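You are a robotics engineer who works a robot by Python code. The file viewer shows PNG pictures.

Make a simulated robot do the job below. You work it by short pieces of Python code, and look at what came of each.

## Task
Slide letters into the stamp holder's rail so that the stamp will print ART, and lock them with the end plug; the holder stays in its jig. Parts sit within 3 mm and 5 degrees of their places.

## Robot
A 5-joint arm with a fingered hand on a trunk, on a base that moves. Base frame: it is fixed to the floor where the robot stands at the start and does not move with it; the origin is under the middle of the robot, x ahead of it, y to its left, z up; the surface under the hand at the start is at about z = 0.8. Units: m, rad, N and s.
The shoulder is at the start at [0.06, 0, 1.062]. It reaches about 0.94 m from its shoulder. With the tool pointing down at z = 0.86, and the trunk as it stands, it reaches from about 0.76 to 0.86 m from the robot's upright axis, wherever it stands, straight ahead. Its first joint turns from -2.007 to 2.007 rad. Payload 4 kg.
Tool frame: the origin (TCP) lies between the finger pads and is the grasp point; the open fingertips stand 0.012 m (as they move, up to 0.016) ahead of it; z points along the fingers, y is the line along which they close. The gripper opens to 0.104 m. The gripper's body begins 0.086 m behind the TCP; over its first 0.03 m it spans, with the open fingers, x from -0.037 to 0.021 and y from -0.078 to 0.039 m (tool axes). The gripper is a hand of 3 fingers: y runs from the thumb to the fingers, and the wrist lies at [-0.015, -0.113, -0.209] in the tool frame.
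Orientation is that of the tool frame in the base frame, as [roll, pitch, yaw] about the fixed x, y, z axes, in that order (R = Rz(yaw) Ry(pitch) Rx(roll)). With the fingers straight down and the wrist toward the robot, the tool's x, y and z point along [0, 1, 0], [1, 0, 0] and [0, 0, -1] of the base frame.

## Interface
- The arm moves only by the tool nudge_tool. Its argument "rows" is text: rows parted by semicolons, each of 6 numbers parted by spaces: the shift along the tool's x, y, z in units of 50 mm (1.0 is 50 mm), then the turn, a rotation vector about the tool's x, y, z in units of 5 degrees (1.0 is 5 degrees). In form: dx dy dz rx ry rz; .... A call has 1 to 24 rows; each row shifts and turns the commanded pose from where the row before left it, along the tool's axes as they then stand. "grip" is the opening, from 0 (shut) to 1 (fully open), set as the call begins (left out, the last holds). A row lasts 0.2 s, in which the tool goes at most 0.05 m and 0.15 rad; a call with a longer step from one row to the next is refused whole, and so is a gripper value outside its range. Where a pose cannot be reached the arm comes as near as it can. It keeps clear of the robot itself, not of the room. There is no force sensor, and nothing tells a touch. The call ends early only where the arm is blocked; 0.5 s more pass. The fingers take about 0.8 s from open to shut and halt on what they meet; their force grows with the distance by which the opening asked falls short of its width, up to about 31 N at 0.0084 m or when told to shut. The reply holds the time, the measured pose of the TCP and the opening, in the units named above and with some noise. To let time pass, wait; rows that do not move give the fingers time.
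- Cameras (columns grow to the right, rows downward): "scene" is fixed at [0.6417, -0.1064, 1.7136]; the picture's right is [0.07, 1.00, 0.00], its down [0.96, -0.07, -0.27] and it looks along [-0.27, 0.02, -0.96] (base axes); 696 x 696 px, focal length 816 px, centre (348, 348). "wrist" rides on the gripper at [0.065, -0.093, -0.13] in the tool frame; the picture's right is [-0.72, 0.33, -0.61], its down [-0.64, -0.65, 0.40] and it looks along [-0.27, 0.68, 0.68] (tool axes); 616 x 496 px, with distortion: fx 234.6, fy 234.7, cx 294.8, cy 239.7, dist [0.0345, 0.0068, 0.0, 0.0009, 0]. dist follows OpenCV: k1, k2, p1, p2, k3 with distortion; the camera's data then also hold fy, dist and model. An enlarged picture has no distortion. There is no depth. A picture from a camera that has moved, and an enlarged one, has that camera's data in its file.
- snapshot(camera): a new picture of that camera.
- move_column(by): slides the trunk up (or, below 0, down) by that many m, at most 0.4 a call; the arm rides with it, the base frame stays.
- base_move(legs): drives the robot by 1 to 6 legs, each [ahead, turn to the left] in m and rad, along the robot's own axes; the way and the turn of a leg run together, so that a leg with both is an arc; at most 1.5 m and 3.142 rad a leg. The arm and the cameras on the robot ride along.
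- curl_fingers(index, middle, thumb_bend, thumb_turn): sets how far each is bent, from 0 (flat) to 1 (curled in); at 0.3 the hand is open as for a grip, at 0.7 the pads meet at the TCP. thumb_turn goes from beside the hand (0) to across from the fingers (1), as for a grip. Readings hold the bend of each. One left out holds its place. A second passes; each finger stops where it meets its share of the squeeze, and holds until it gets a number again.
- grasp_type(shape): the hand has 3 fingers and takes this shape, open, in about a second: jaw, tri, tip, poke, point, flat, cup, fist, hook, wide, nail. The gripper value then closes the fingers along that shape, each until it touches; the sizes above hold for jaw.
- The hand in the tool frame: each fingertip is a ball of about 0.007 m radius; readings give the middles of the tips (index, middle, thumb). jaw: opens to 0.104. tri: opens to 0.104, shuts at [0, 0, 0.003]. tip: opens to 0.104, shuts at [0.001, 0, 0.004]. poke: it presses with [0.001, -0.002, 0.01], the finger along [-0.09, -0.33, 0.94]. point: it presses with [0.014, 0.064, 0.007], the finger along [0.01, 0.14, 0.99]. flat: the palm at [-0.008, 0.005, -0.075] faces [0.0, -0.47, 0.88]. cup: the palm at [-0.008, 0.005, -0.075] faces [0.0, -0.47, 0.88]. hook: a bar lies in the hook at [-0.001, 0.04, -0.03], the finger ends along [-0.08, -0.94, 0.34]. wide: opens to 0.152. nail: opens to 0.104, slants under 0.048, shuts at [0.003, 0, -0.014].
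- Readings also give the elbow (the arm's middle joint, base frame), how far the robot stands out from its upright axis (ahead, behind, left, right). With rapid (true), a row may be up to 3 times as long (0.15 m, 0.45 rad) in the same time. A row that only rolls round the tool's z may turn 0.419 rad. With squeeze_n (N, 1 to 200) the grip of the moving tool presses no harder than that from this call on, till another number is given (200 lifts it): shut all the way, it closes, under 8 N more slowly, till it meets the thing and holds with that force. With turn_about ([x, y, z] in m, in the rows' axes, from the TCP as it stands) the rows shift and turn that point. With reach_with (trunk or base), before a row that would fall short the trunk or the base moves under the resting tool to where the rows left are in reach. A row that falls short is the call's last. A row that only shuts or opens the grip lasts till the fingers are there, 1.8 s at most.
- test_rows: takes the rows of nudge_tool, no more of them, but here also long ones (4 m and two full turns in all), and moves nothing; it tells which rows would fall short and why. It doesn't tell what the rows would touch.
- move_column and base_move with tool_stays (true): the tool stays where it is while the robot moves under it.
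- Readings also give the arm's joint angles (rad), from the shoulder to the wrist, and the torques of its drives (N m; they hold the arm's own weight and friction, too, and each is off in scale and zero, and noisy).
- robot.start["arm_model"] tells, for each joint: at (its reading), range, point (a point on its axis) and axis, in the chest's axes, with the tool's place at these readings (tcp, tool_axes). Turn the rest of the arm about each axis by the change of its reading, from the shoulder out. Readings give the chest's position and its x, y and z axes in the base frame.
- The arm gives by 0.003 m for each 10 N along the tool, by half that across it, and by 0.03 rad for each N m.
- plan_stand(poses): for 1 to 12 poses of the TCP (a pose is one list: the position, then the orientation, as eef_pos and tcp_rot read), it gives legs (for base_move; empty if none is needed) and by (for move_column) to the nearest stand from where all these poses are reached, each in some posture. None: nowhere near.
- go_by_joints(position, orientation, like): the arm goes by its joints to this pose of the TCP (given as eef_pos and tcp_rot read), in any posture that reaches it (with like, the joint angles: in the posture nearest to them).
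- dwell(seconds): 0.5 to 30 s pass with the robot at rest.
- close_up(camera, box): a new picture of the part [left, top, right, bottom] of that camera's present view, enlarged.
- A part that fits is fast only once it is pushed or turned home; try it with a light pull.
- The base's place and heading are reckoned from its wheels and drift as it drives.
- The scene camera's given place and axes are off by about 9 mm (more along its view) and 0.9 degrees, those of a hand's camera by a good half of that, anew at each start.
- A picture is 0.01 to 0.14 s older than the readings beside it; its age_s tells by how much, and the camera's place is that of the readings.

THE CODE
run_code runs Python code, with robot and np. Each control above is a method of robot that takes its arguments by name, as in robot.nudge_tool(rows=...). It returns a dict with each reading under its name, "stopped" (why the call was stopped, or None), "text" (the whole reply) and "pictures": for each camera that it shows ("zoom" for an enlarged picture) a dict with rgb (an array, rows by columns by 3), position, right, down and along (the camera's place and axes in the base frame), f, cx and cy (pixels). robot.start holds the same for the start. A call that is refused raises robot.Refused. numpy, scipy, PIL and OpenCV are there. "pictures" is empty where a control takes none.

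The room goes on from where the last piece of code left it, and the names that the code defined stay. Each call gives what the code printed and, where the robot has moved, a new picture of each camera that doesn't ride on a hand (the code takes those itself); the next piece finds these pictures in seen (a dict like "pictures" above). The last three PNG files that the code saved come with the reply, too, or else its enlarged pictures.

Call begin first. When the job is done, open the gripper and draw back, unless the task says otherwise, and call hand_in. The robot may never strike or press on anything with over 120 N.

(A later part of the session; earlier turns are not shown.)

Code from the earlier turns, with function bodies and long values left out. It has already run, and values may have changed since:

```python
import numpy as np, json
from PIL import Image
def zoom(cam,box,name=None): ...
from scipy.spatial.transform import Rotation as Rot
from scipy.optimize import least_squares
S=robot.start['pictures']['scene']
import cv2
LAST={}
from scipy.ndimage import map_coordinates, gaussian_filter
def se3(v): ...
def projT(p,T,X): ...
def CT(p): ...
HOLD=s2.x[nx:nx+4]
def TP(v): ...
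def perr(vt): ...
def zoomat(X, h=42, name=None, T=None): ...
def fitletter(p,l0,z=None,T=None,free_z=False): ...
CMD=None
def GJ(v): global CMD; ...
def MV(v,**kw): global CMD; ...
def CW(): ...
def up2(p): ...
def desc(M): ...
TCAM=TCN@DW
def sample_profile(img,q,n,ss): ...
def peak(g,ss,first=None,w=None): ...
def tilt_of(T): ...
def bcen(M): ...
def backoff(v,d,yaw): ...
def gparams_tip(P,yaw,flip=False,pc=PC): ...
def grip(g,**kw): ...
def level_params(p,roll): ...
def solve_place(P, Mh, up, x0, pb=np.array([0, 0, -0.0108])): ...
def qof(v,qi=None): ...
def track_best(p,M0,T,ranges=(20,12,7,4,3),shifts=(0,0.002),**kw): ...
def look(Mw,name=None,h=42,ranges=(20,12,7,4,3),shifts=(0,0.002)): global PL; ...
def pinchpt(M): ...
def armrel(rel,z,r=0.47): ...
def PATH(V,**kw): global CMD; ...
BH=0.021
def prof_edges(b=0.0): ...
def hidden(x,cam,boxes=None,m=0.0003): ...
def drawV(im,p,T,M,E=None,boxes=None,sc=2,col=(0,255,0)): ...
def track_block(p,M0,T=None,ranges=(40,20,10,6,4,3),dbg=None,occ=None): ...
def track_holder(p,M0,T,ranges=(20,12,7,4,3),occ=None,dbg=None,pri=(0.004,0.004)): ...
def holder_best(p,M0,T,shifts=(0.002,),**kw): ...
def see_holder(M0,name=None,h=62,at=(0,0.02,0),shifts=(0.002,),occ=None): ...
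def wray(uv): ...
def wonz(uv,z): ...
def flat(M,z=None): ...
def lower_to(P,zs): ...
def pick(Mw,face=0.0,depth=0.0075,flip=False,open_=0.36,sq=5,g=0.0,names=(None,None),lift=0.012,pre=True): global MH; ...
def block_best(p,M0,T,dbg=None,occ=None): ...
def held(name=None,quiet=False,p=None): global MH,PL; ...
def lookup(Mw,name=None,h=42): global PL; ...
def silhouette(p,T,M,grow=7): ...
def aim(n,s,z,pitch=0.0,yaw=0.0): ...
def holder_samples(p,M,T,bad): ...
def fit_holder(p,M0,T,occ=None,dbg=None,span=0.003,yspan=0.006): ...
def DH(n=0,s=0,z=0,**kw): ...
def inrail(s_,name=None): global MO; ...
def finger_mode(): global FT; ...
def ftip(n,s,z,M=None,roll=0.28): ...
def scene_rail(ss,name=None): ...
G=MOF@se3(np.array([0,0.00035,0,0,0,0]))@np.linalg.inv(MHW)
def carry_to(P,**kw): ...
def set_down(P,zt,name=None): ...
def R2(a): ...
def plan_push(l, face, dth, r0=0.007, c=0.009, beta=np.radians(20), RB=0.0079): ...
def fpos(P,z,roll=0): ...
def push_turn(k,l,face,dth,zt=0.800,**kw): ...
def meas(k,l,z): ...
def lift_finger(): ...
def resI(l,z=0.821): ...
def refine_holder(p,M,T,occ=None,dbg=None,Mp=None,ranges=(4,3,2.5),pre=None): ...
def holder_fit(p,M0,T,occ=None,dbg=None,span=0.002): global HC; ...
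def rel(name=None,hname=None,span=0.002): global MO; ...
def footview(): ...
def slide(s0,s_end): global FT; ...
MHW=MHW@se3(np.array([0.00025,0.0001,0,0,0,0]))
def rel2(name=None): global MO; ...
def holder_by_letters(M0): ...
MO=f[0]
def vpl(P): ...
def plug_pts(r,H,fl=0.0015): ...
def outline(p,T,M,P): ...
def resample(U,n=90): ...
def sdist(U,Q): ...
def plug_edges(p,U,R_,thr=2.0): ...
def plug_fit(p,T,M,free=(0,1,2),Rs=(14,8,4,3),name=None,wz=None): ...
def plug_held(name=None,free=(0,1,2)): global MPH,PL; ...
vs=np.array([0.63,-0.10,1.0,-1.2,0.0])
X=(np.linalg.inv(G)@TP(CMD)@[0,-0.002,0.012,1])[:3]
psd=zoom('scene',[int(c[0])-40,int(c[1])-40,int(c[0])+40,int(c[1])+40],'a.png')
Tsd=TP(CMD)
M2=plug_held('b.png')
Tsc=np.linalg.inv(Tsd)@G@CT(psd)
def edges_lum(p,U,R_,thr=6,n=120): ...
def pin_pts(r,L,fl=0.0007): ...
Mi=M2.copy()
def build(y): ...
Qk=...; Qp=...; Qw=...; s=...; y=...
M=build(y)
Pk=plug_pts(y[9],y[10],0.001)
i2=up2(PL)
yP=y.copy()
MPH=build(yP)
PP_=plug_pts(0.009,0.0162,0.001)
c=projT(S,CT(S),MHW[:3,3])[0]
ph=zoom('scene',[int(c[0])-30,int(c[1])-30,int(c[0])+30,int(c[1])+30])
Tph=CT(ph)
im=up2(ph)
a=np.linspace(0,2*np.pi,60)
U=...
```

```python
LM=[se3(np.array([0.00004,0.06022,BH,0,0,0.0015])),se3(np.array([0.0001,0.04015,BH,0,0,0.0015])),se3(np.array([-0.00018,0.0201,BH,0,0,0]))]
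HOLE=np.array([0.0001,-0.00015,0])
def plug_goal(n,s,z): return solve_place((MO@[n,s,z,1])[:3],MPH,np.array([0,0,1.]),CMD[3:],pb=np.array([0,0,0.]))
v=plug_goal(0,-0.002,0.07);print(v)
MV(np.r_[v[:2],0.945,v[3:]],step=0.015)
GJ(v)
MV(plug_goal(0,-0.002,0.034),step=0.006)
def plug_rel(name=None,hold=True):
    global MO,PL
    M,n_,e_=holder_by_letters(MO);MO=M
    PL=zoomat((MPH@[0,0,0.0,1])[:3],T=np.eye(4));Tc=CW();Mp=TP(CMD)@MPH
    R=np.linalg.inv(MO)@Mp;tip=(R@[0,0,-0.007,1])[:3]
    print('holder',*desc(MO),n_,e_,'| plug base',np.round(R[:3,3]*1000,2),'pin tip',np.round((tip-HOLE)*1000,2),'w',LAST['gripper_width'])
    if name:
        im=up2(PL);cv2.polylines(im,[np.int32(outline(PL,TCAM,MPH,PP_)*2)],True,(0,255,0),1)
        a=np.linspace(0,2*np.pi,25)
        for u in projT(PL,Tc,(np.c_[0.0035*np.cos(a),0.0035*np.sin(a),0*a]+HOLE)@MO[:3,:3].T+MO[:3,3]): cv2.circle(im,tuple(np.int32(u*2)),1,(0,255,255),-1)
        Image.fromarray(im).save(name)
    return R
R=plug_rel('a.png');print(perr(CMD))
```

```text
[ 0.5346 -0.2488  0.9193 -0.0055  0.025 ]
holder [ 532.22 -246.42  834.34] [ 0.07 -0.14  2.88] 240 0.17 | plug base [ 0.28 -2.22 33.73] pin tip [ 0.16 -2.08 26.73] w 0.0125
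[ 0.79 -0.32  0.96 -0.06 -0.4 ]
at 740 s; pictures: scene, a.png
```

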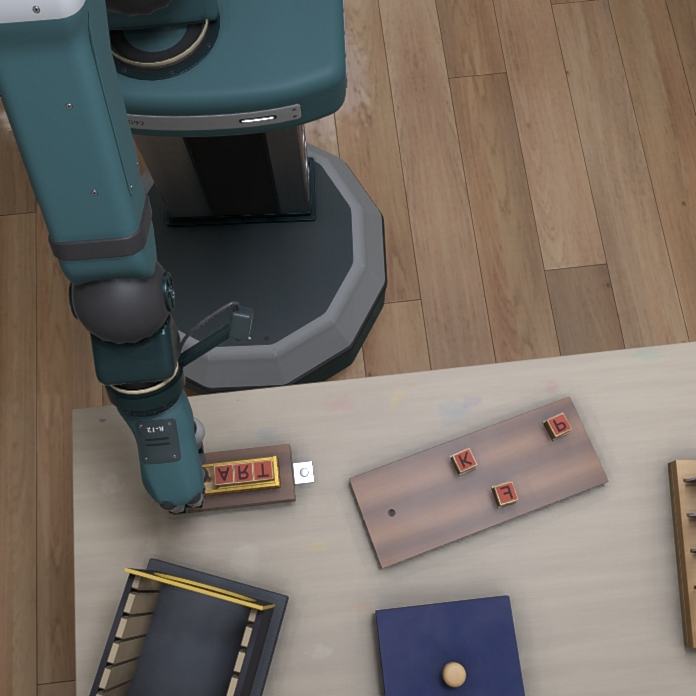

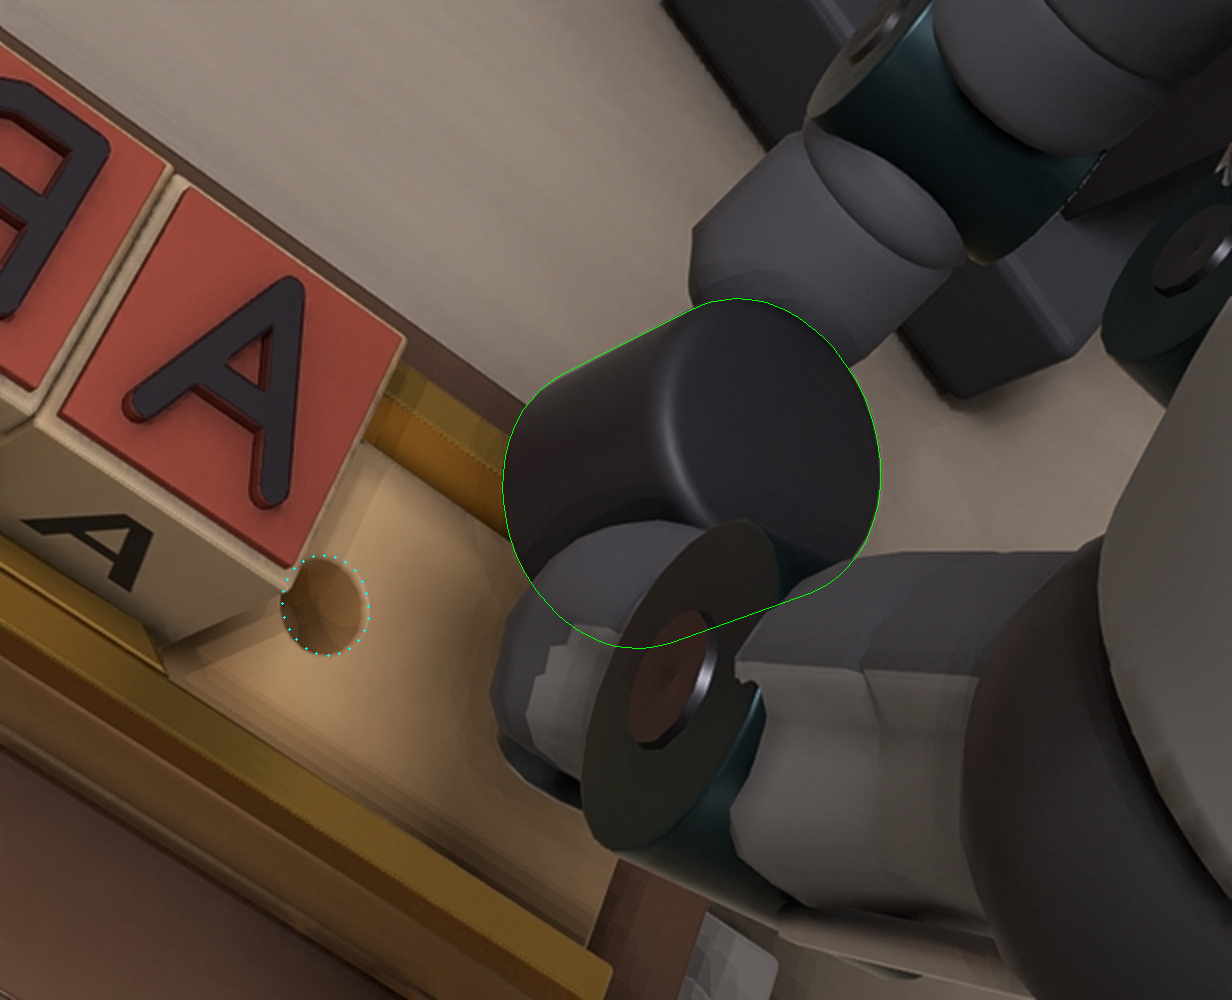

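```python
MV(plug_goal(0,-0.0016,0.0115),step=0.003)
R=plug_rel('a.png');print(perr(CMD))
zoom('scene',[170,420,286,536],'b.png')
```

```text
holder [ 533.23 -245.86  834.14] [ 0.05 -0.07  2.97] 240 0.11 | plug base [-1.05 -2.11 11.7 ] pin tip [-1.16 -1.97  4.7 ] w 0.0125
[-0.06 -0.46 -1.01 -0.06 -0.33]
at 742 s; pictures: scene, a.png, b.png
```

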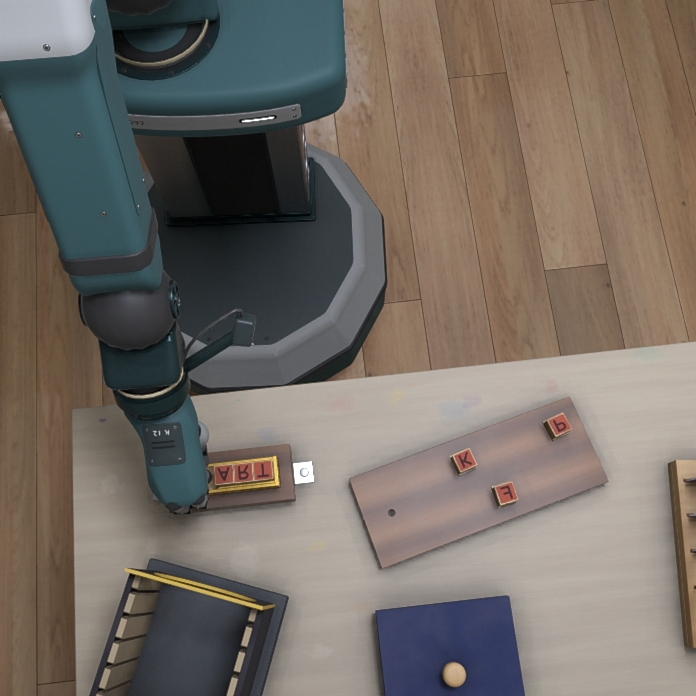

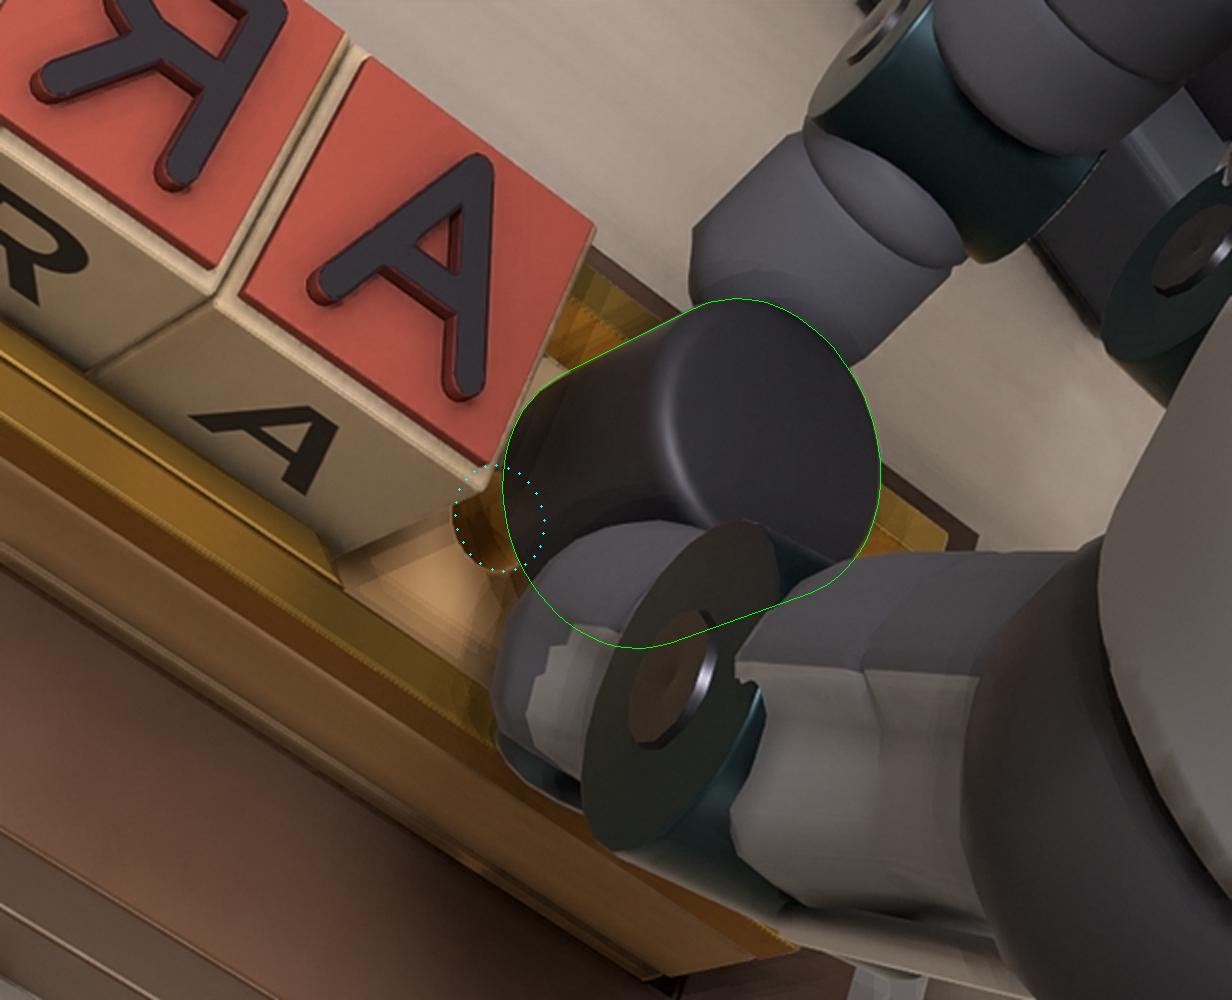

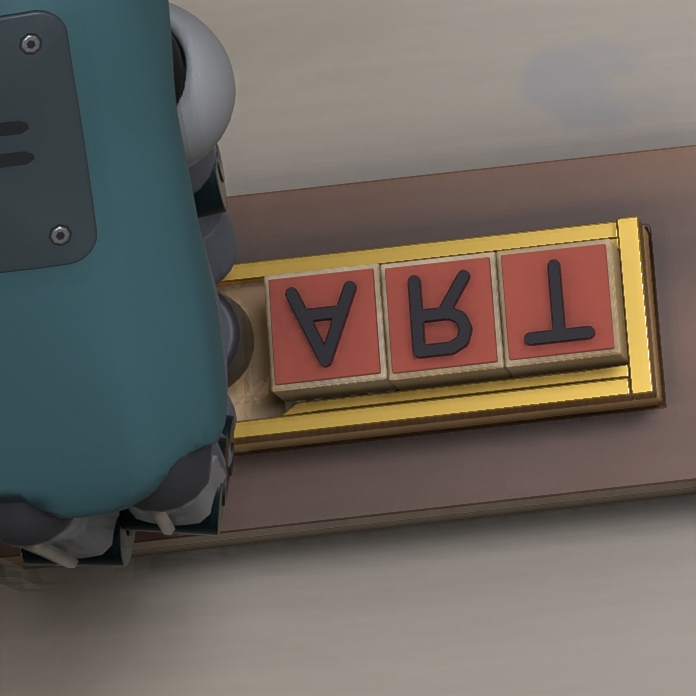

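```python
DH(0.00115,0.0018,-0.002,step=0.0015)
R=plug_rel('a.png');print(perr(CMD))
def scene_plug(R,name):
    ps=zoom('scene',[180,450,240,510]);Tq=CT(ps);im=up2(ps);Mw=MHW@R
    U=outline(ps,Tq,Mw,PP_);Q,_=resample(U,80)
    for u in Q: cv2.circle(im,tuple(np.int32(u*2)),1,(0,255,0),-1)
    Image.fromarray(cv2.convertScaleAbs(im[400:1000,400:1000],alpha=1.4)).resize((900,900),Image.BICUBIC).save(name);return ps
ps=scene_plug(R,'b.png')
```

```text
holder [ 532.49 -245.48  834.64] [ 0.02 -0.06  3.18] 240 0.11 | plug base [ 0.81 -0.75  9.2 ] pin tip [ 0.71 -0.6   2.2 ] w 0.0125
[ 0.09 -0.92 -0.21 -0.07  0.  ]
at 742 s; pictures: scene, a.png, b.png
```

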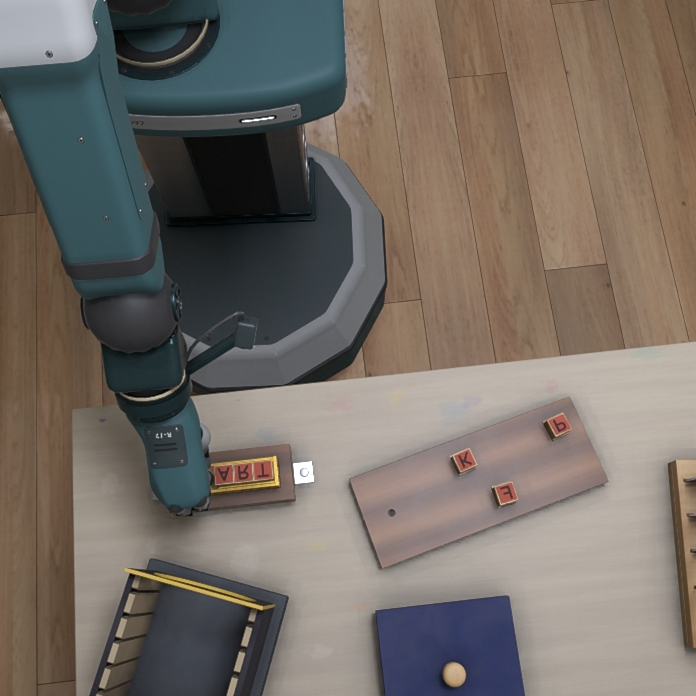

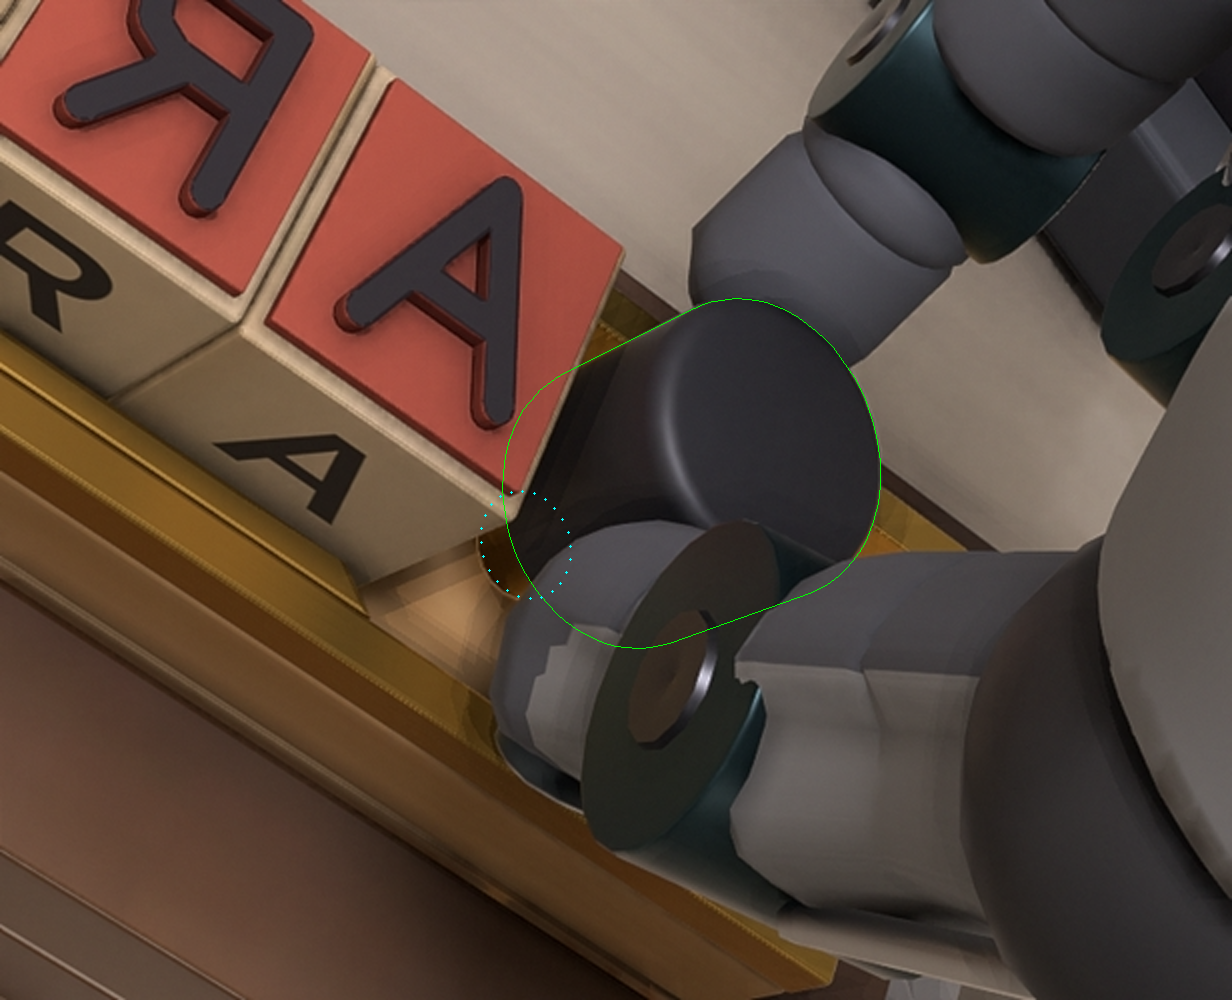

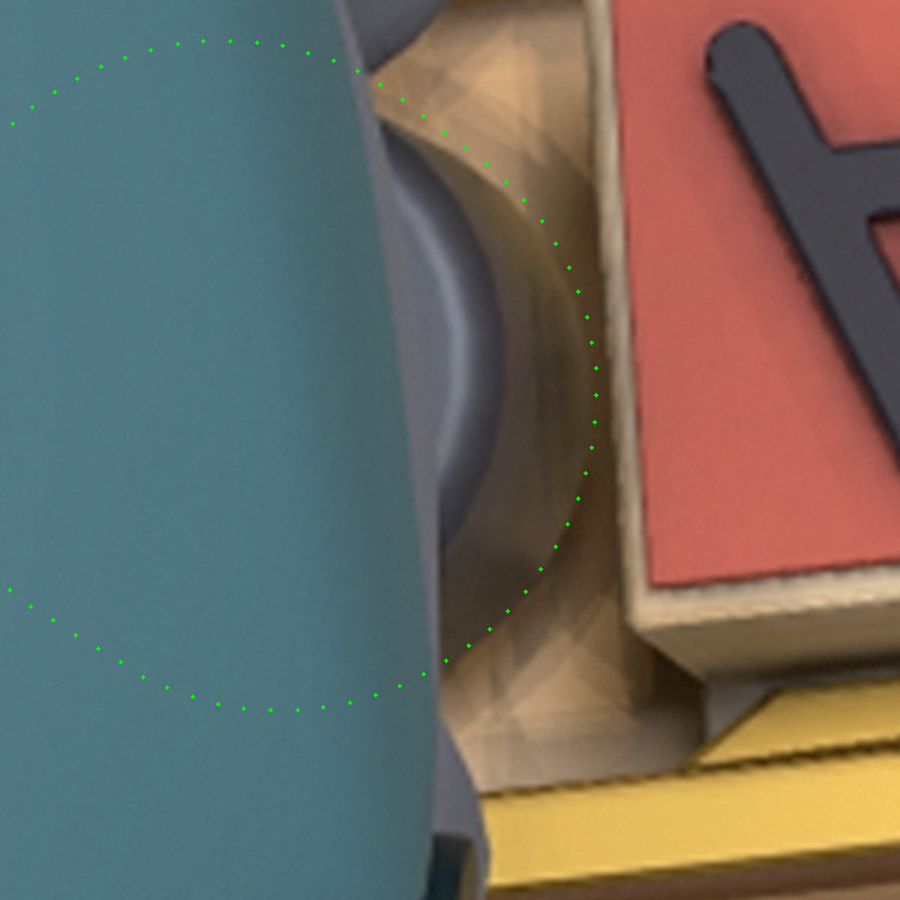

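```python
DH(-0.0008,0.0006,-0.0004)
R=plug_rel();print(perr(CMD))
for i in range(3):
    tip=(R@[0,0,-0.007,1])[:3]-HOLE+[0.0002,-0.0001,0]
    if np.abs(tip[:2]).max()<0.00035: break
    DH(-0.8*tip[0],-0.8*tip[1],0);R=plug_rel()
ps=scene_plug(R,'b.png')
```

```text
holder [ 532.42 -246.02  834.35] [ 0.01 -0.03  3.21] 240 0.11 | plug base [0.11 0.38 9.09] pin tip [0.01 0.53 2.09] w 0.0125
[ 1.32 -0.38  1.49 -0.07  0.01]
holder [ 532.32 -246.47  834.27] [ 0.   -0.04  3.19] 240 0.12 | plug base [0.06 0.49 9.17] pin tip [-0.04  0.64  2.17] w 0.0125
holder [ 532.21 -246.93  834.28] [ 0.01 -0.04  3.12] 240 0.11 | plug base [0.08 0.51 9.16] pin tip [-0.03  0.66  2.16] w 0.0125
holder [ 532.06 -246.53  834.35] [ 0.01 -0.04  3.08] 240 0.11 | plug base [ 0.06 -0.34  9.09] pin tip [-0.04 -0.19  2.09] w 0.0125
at 744 s; pictures: scene, b.png
```

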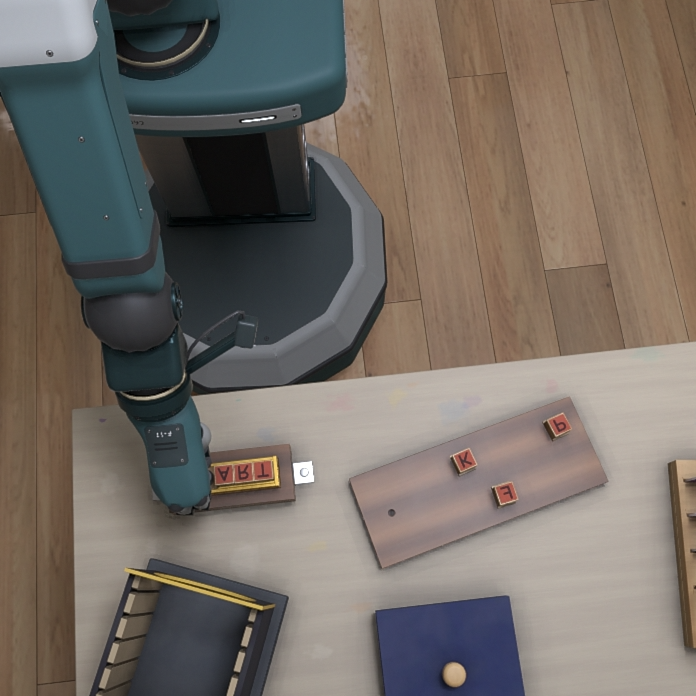

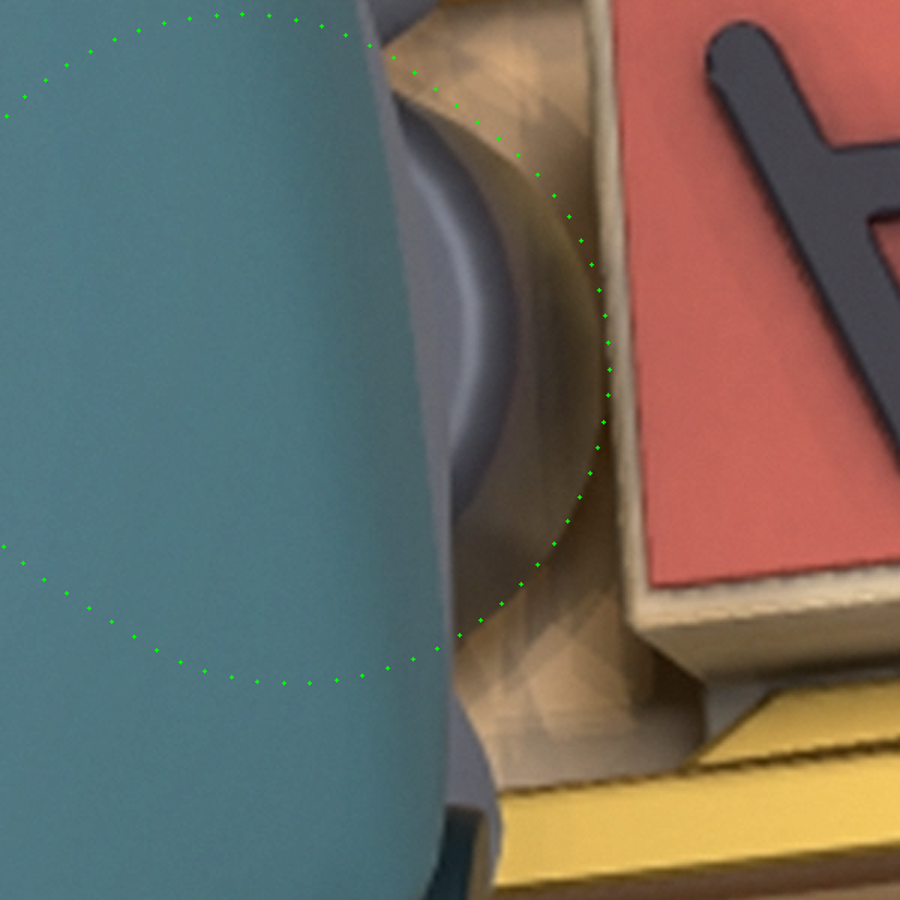

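```python
ref=PL['rgb'].copy()
def slip():
    # shift of the knob's top in the wrist picture against the reference
    t=cv2.cvtColor(ref,cv2.COLOR_RGB2GRAY).astype(np.float32);c=cv2.cvtColor(PL['rgb'],cv2.COLOR_RGB2GRAY).astype(np.float32)
    m=cv2.matchTemplate(c[140:280,300:400],t[160:255,320:380],cv2.TM_CCOEFF_NORMED);k=np.unravel_index(m.argmax(),m.shape);return k[1]-20,k[0]-20,round(float(m.max()),2)
for dz_ in (0.0015,0.0015,0.0015):
    DH(-0.0001,0.0001,-dz_,step=0.0008);R=plug_rel('a.png');sl=slip();print(sl,LAST['joint torques'],LAST['fingertips'])
    if max(abs(sl[0]),abs(sl[1]))>6: break
```

```text
holder [ 532.16 -245.59  834.52] [ 0.03 -0.01  2.89] 240 0.1 | plug base [-0.19 -1.17  7.42] pin tip [-0.29 -1.03  0.42] w 0.0126
(np.int64(4), np.int64(-3), 0.95) [-0.58, -12.76, 1.54, -5.63, 0.17, -1.09, 0.18] [[-0.0001, 0.0134, 0.0052], [-0.0074, -0.0031, -0.0493], [0.0006, -0.0165, 0.0031]]
holder [ 532.02 -245.48  833.72] [ 0.03 -0.02  2.9 ] 240 0.11 | plug base [-0.15 -1.19  6.72] pin tip [-0.25 -1.04 -0.28] w 0.0126
(np.int64(6), np.int64(-1), 0.95) [0.02, -12.62, 1.19, -5.75, 0.19, -1.19, 0.15] [[-0.0001, 0.0134, 0.0052], [-0.0081, -0.0039, -0.0477], [0.0006, -0.0165, 0.0031]]
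holder [ 531.74 -246.51  834.41] [ 0.02 -0.01  2.88] 240 0.11 | plug base [ 0.08 -0.08  4.53] pin tip [-0.02  0.07 -2.47] w 0.0126
(np.int64(10), np.int64(-7), 0.96) [-0.1, -11.77, 1.01, -4.87, 0.21, -1.21, 0.15] [[0.0007, 0.0117, 0.0041], [-0.0082, -0.004, -0.049], [-0.0006, -0.0162, 0.0034]]
at 746 s; pictures: scene, a.png
```

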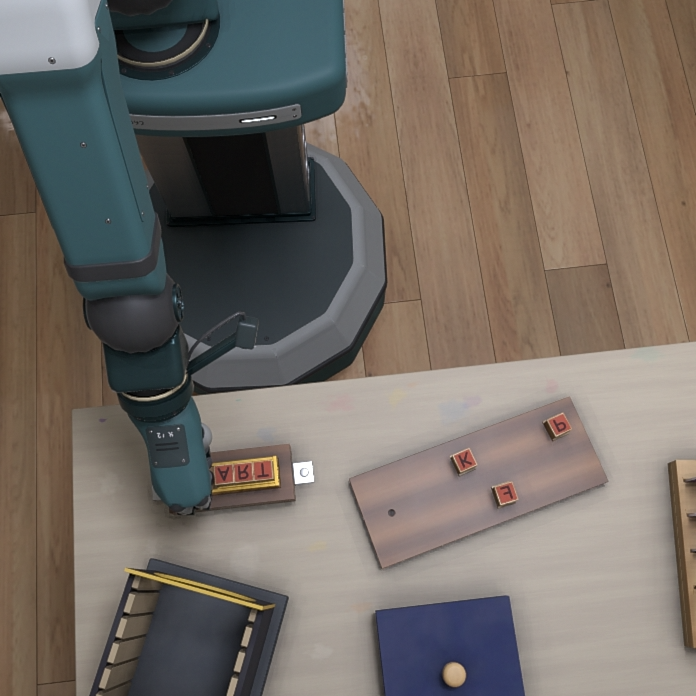

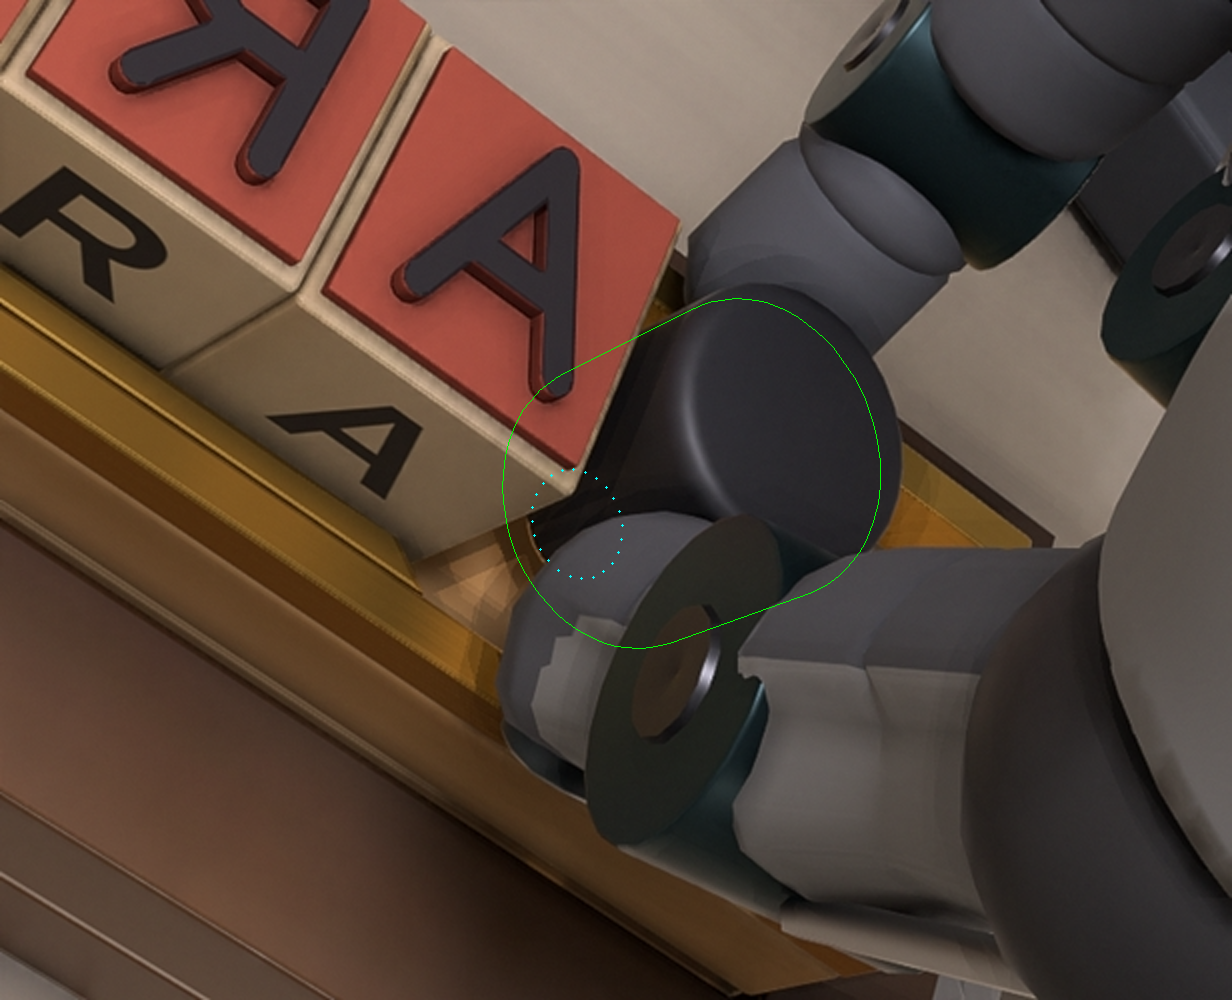

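```python
ps=scene_plug(R,'b.png')
DH(0,0,0.0045,step=0.001)
R=plug_rel('a.png');print(slip(),LAST['joint torques'],LAST['fingertips'])
ps=scene_plug(R,'c.png')
```

```text
holder [ 531.55 -247.09  834.71] [-0.   -0.02  2.67] 240 0.11 | plug base [0.3  0.49 8.73] pin tip [0.19 0.64 1.73] w 0.0126
(np.int64(7), np.int64(-6), 0.98) [0.19, -12.23, 1.16, -5.3, 0.1, -1.17, 0.19] [[0.0013, 0.0118, 0.0043], [-0.0082, -0.004, -0.049], [0.0011, -0.0161, 0.0029]]
at 747 s; pictures: scene, b.png, a.png, c.png
```

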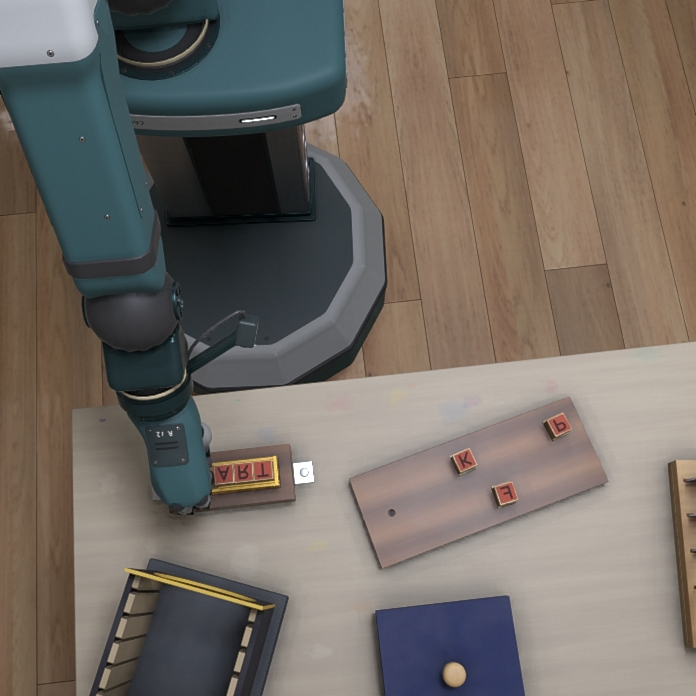

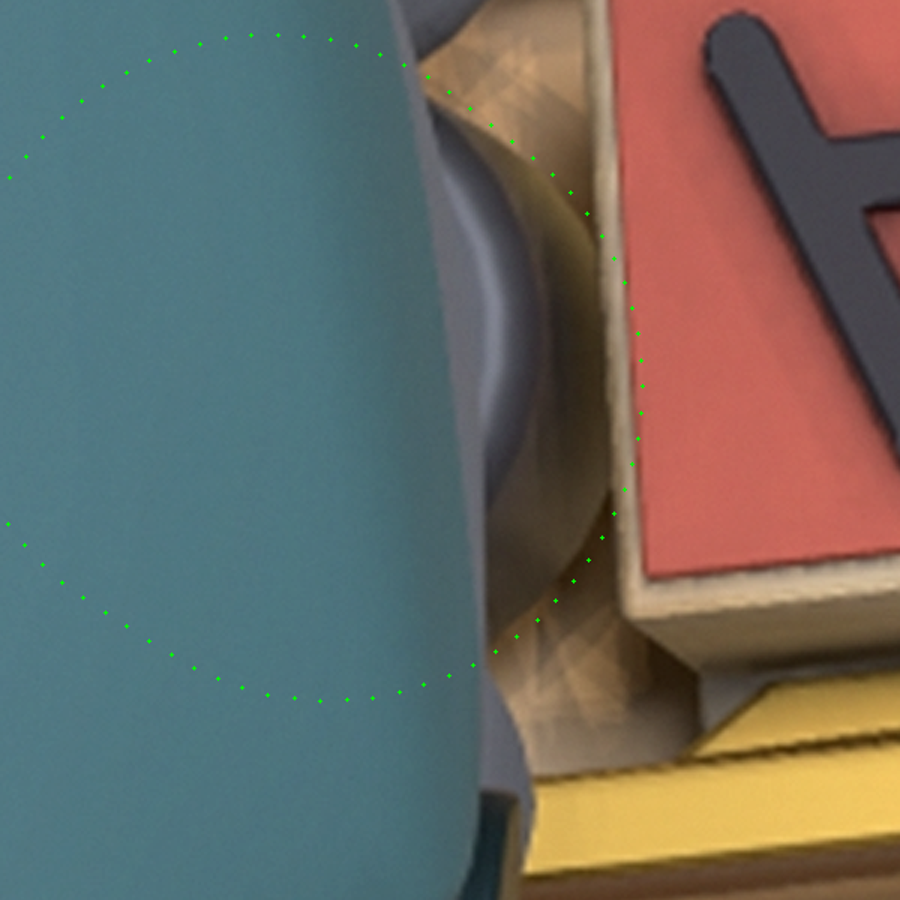

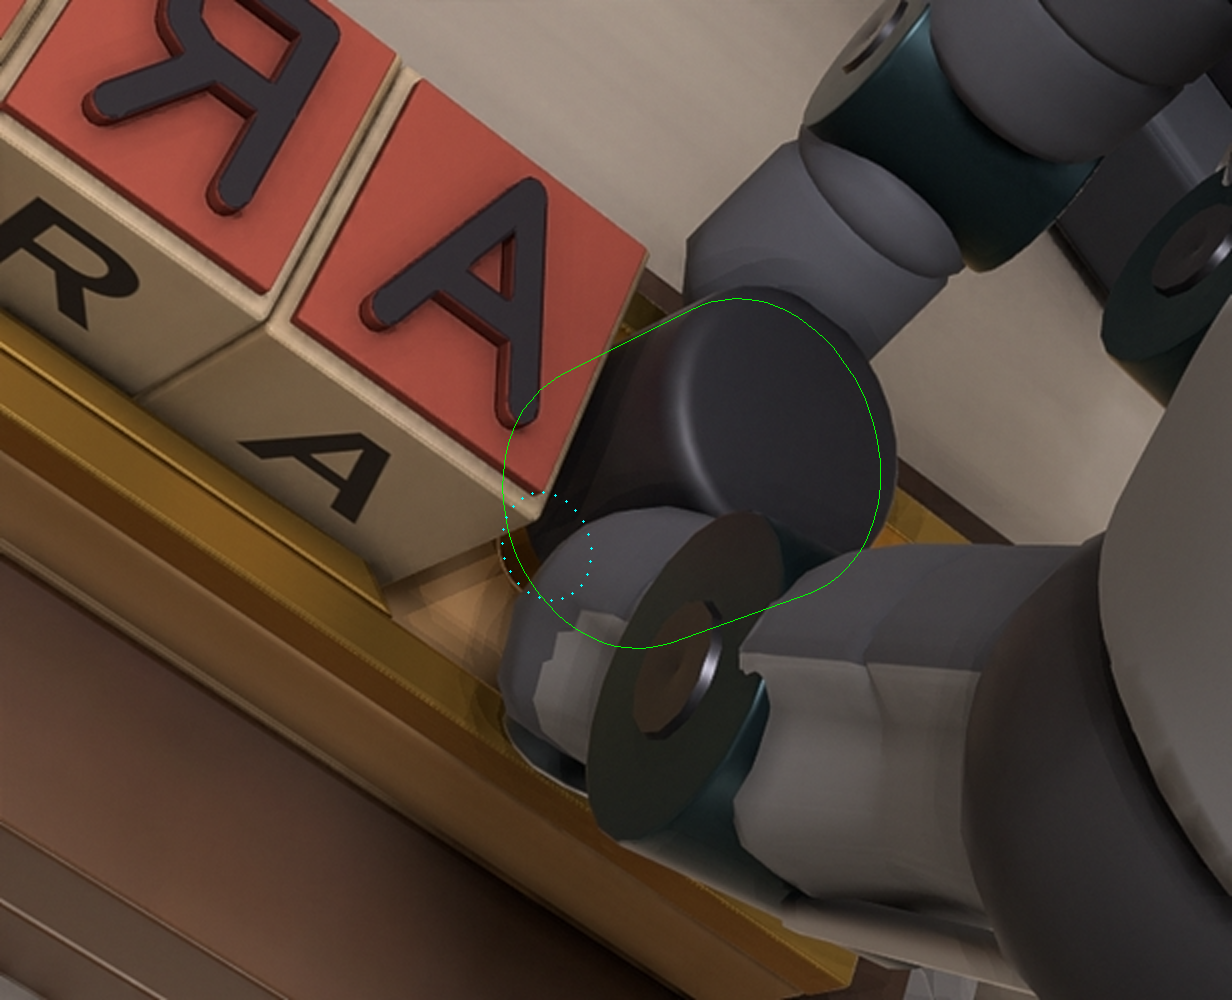

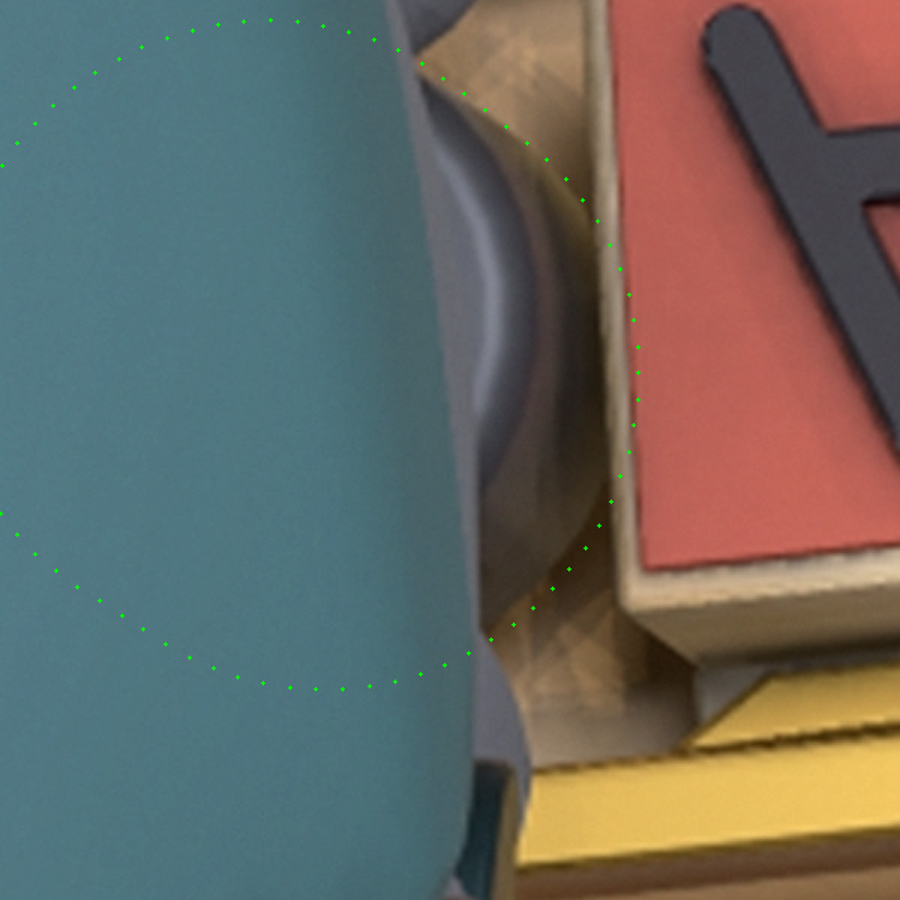

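```python
DH(0,-0.0015,0,step=0.001);DH(0,0,0.018,step=0.003)
R=plug_rel();print(slip())
def holder_scene():
    global MHW
    ps=zoom('scene',[170,420,286,536]);A=[];B=[]
    for L in LM:
        M=MHW@L;f=fitletter(ps,np.r_[M[:2,3],HOLD[3]],z=M[2,3])
        if f is not None and f[1]<0.4: A.append(M[:2,3]);B.append(f[0][:2])
    A=np.array(A);B=np.array(B);a=A-A.mean(0);b=B-B.mean(0);th=np.arctan2((a[:,0]*b[:,1]-a[:,1]*b[:,0]).sum(),(a*b).sum())
    D_=se3(np.r_[B.mean(0),0,0,0,th])@se3(np.r_[-A.mean(0),0,0,0,0]);MHW=D_@MHW;print('holder in scene',len(A),desc(MHW))
print(desc(MHW));holder_scene()
ps=scene_plug(R,'b.png')
Q=edges_lum(PL,outline(PL,TCAM,MPH,PP_)+[7,-6],5,thr=3);print(len(Q))
im=up2(PL);cv2.polylines(im,[np.int32((outline(PL,TCAM,MPH,PP_)+[7,-6])*2)],True,(0,255,0),1)
Image.fromarray(cv2.convertScaleAbs(im[200:800,400:1000],alpha=1.6)).resize((900,900),Image.BICUBIC).save('a.png')
```

```text
holder [ 532.84 -245.65  834.74] [ 0.07 -0.13  2.52] 240 0.16 | plug base [-1.   -2.35 26.7 ] pin tip [-1.12 -2.21 19.7 ] w 0.0126
(np.int64(9), np.int64(-1), 0.89)
(array([ 528.68, -247.85,  834.17]), array([0.  , 0.  , 2.75]))
holder in scene 3 (array([ 528.06, -248.  ,  834.17]), array([0.  , 0.  , 2.32]))
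17
at 749 s; pictures: scene, b.png, a.png
```

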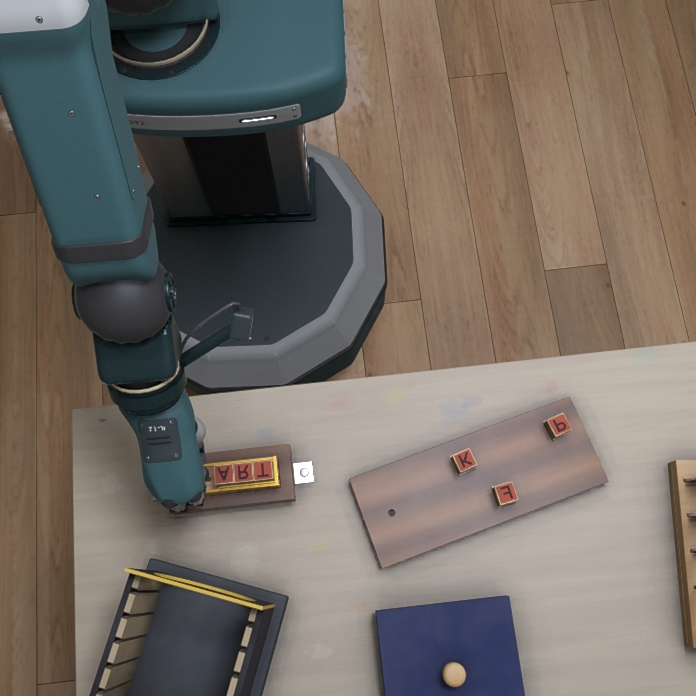

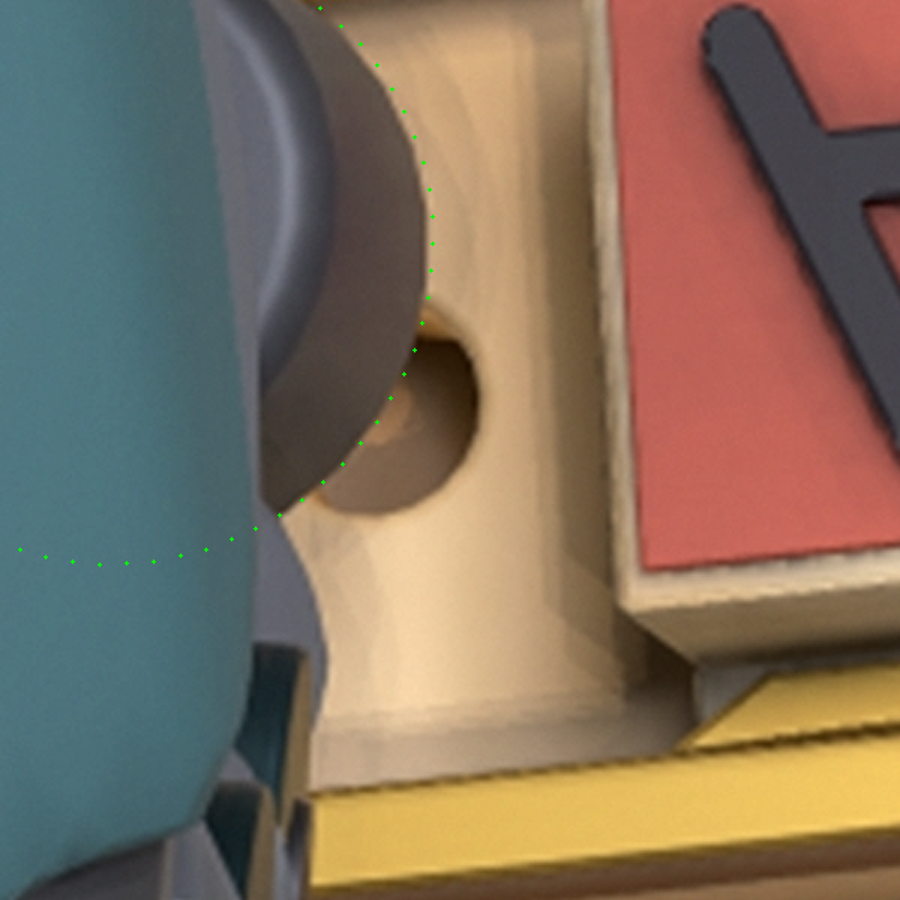

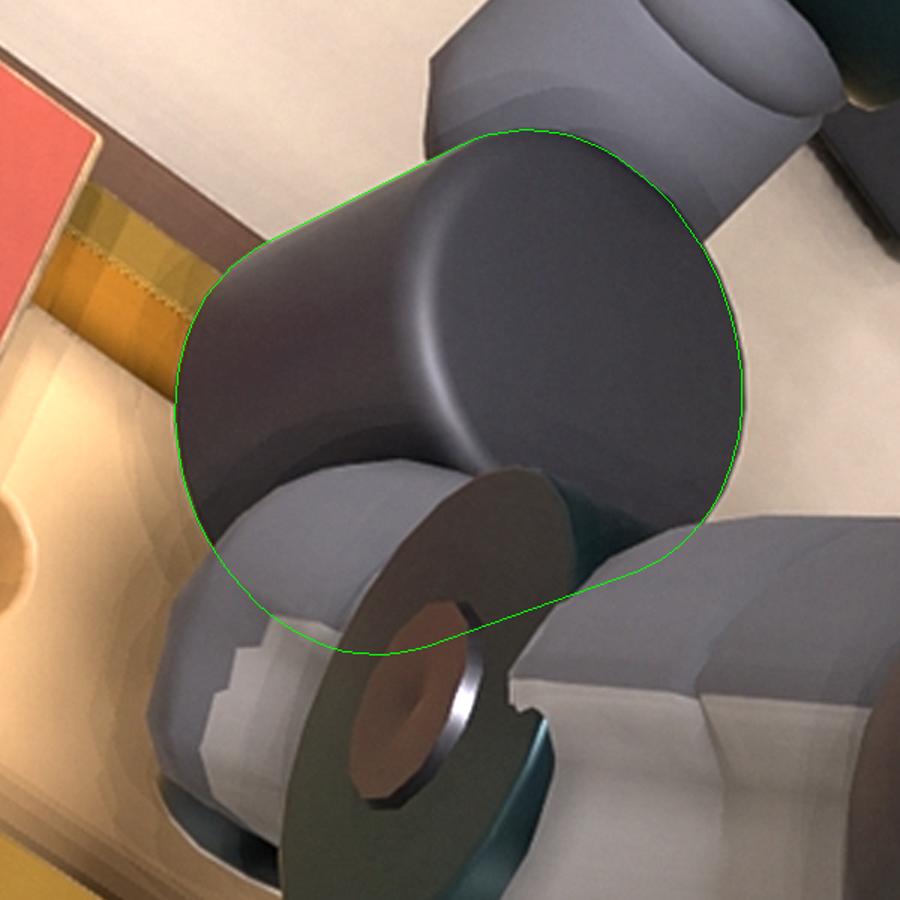

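```python
def edges_any(p,U,R_,thr=5,n=160,dark=80,gap=25):
    f=gaussian_filter(p['rgb'].astype(float)[...,0],0.7);ss=np.arange(-R_,R_+.01,0.25);out=[]
    for q,nn in zip(*resample(U,n)):
        pr=sample_profile(f,q,nn,ss);k=peak(np.gradient(pr)*4,ss,first=0.9)
        if k is not None and k[1]>thr:
            a_,b_=sample_profile(p['rgb'].astype(float),q+nn*k[0],nn,np.array([-3.,3.]))
            if a_[0]<dark and b_[0]>a_[0]+gap and b_[0]>b_[2]+6 and a_[0]>a_[2]-9: out.append(q+nn*k[0])
    return np.array(out)
Tsc=np.linalg.inv(TP(CMD))@MO@np.linalg.inv(MHW)@CT(ps)
Mi=MPH.copy();y=np.r_[0,0,-0.0012,0,0]
for R_ in (5,3,2.5):
    M=build(y);Qs_=edges_any(ps,outline(ps,Tsc,M,PP_),R_,dark=95);Qw=edges_any(PL,outline(PL,TCAM,M,PP_),R_)
    def res(y):
        M=build(y);r=np.r_[sdist(outline(ps,Tsc,M,PP_),Qs_),sdist(outline(PL,TCAM,M,PP_),Qw)]
        return np.r_[r/(1+(r/(R_/5))**2)**0.3,y[3:5]/0.02]
    s=least_squares(res,y,x_scale=[1e-3]*3+[.02,.02]);y=s.x
print(y[:3]*1000,np.degrees(y[3:]),len(Qs_),len(Qw),np.median(abs(s.fun)))
M=build(y);im=up2(ps);i2=up2(PL)
for I,p_,T_,Q_ in ((im,ps,Tsc,Qs_),(i2,PL,TCAM,Qw)):
    cv2.polylines(I,[np.int32(outline(p_,T_,M,PP_)*2)],True,(0,255,0),1)
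    for q in Q_: cv2.circle(I,tuple(np.int32(q*2)),2,(255,255,0),-1)
Image.fromarray(np.hstack([im[250:850,250:850],i2[200:800,400:1000]])).save('a.png');MPH2=M;print(desc(MPH),desc(M))
```

```text
[ 0.1032  0.2745 -1.3903] [1.1021 0.4429] 43 71 0.21166047754072687
(array([-0.1 , -2.26, 15.26]), array([179.08,   0.04, 111.94])) (array([ 0.01, -1.99, 13.87]), array([179.08,  -1.15, 111.94]))
at 749 s; pictures: a.png
```

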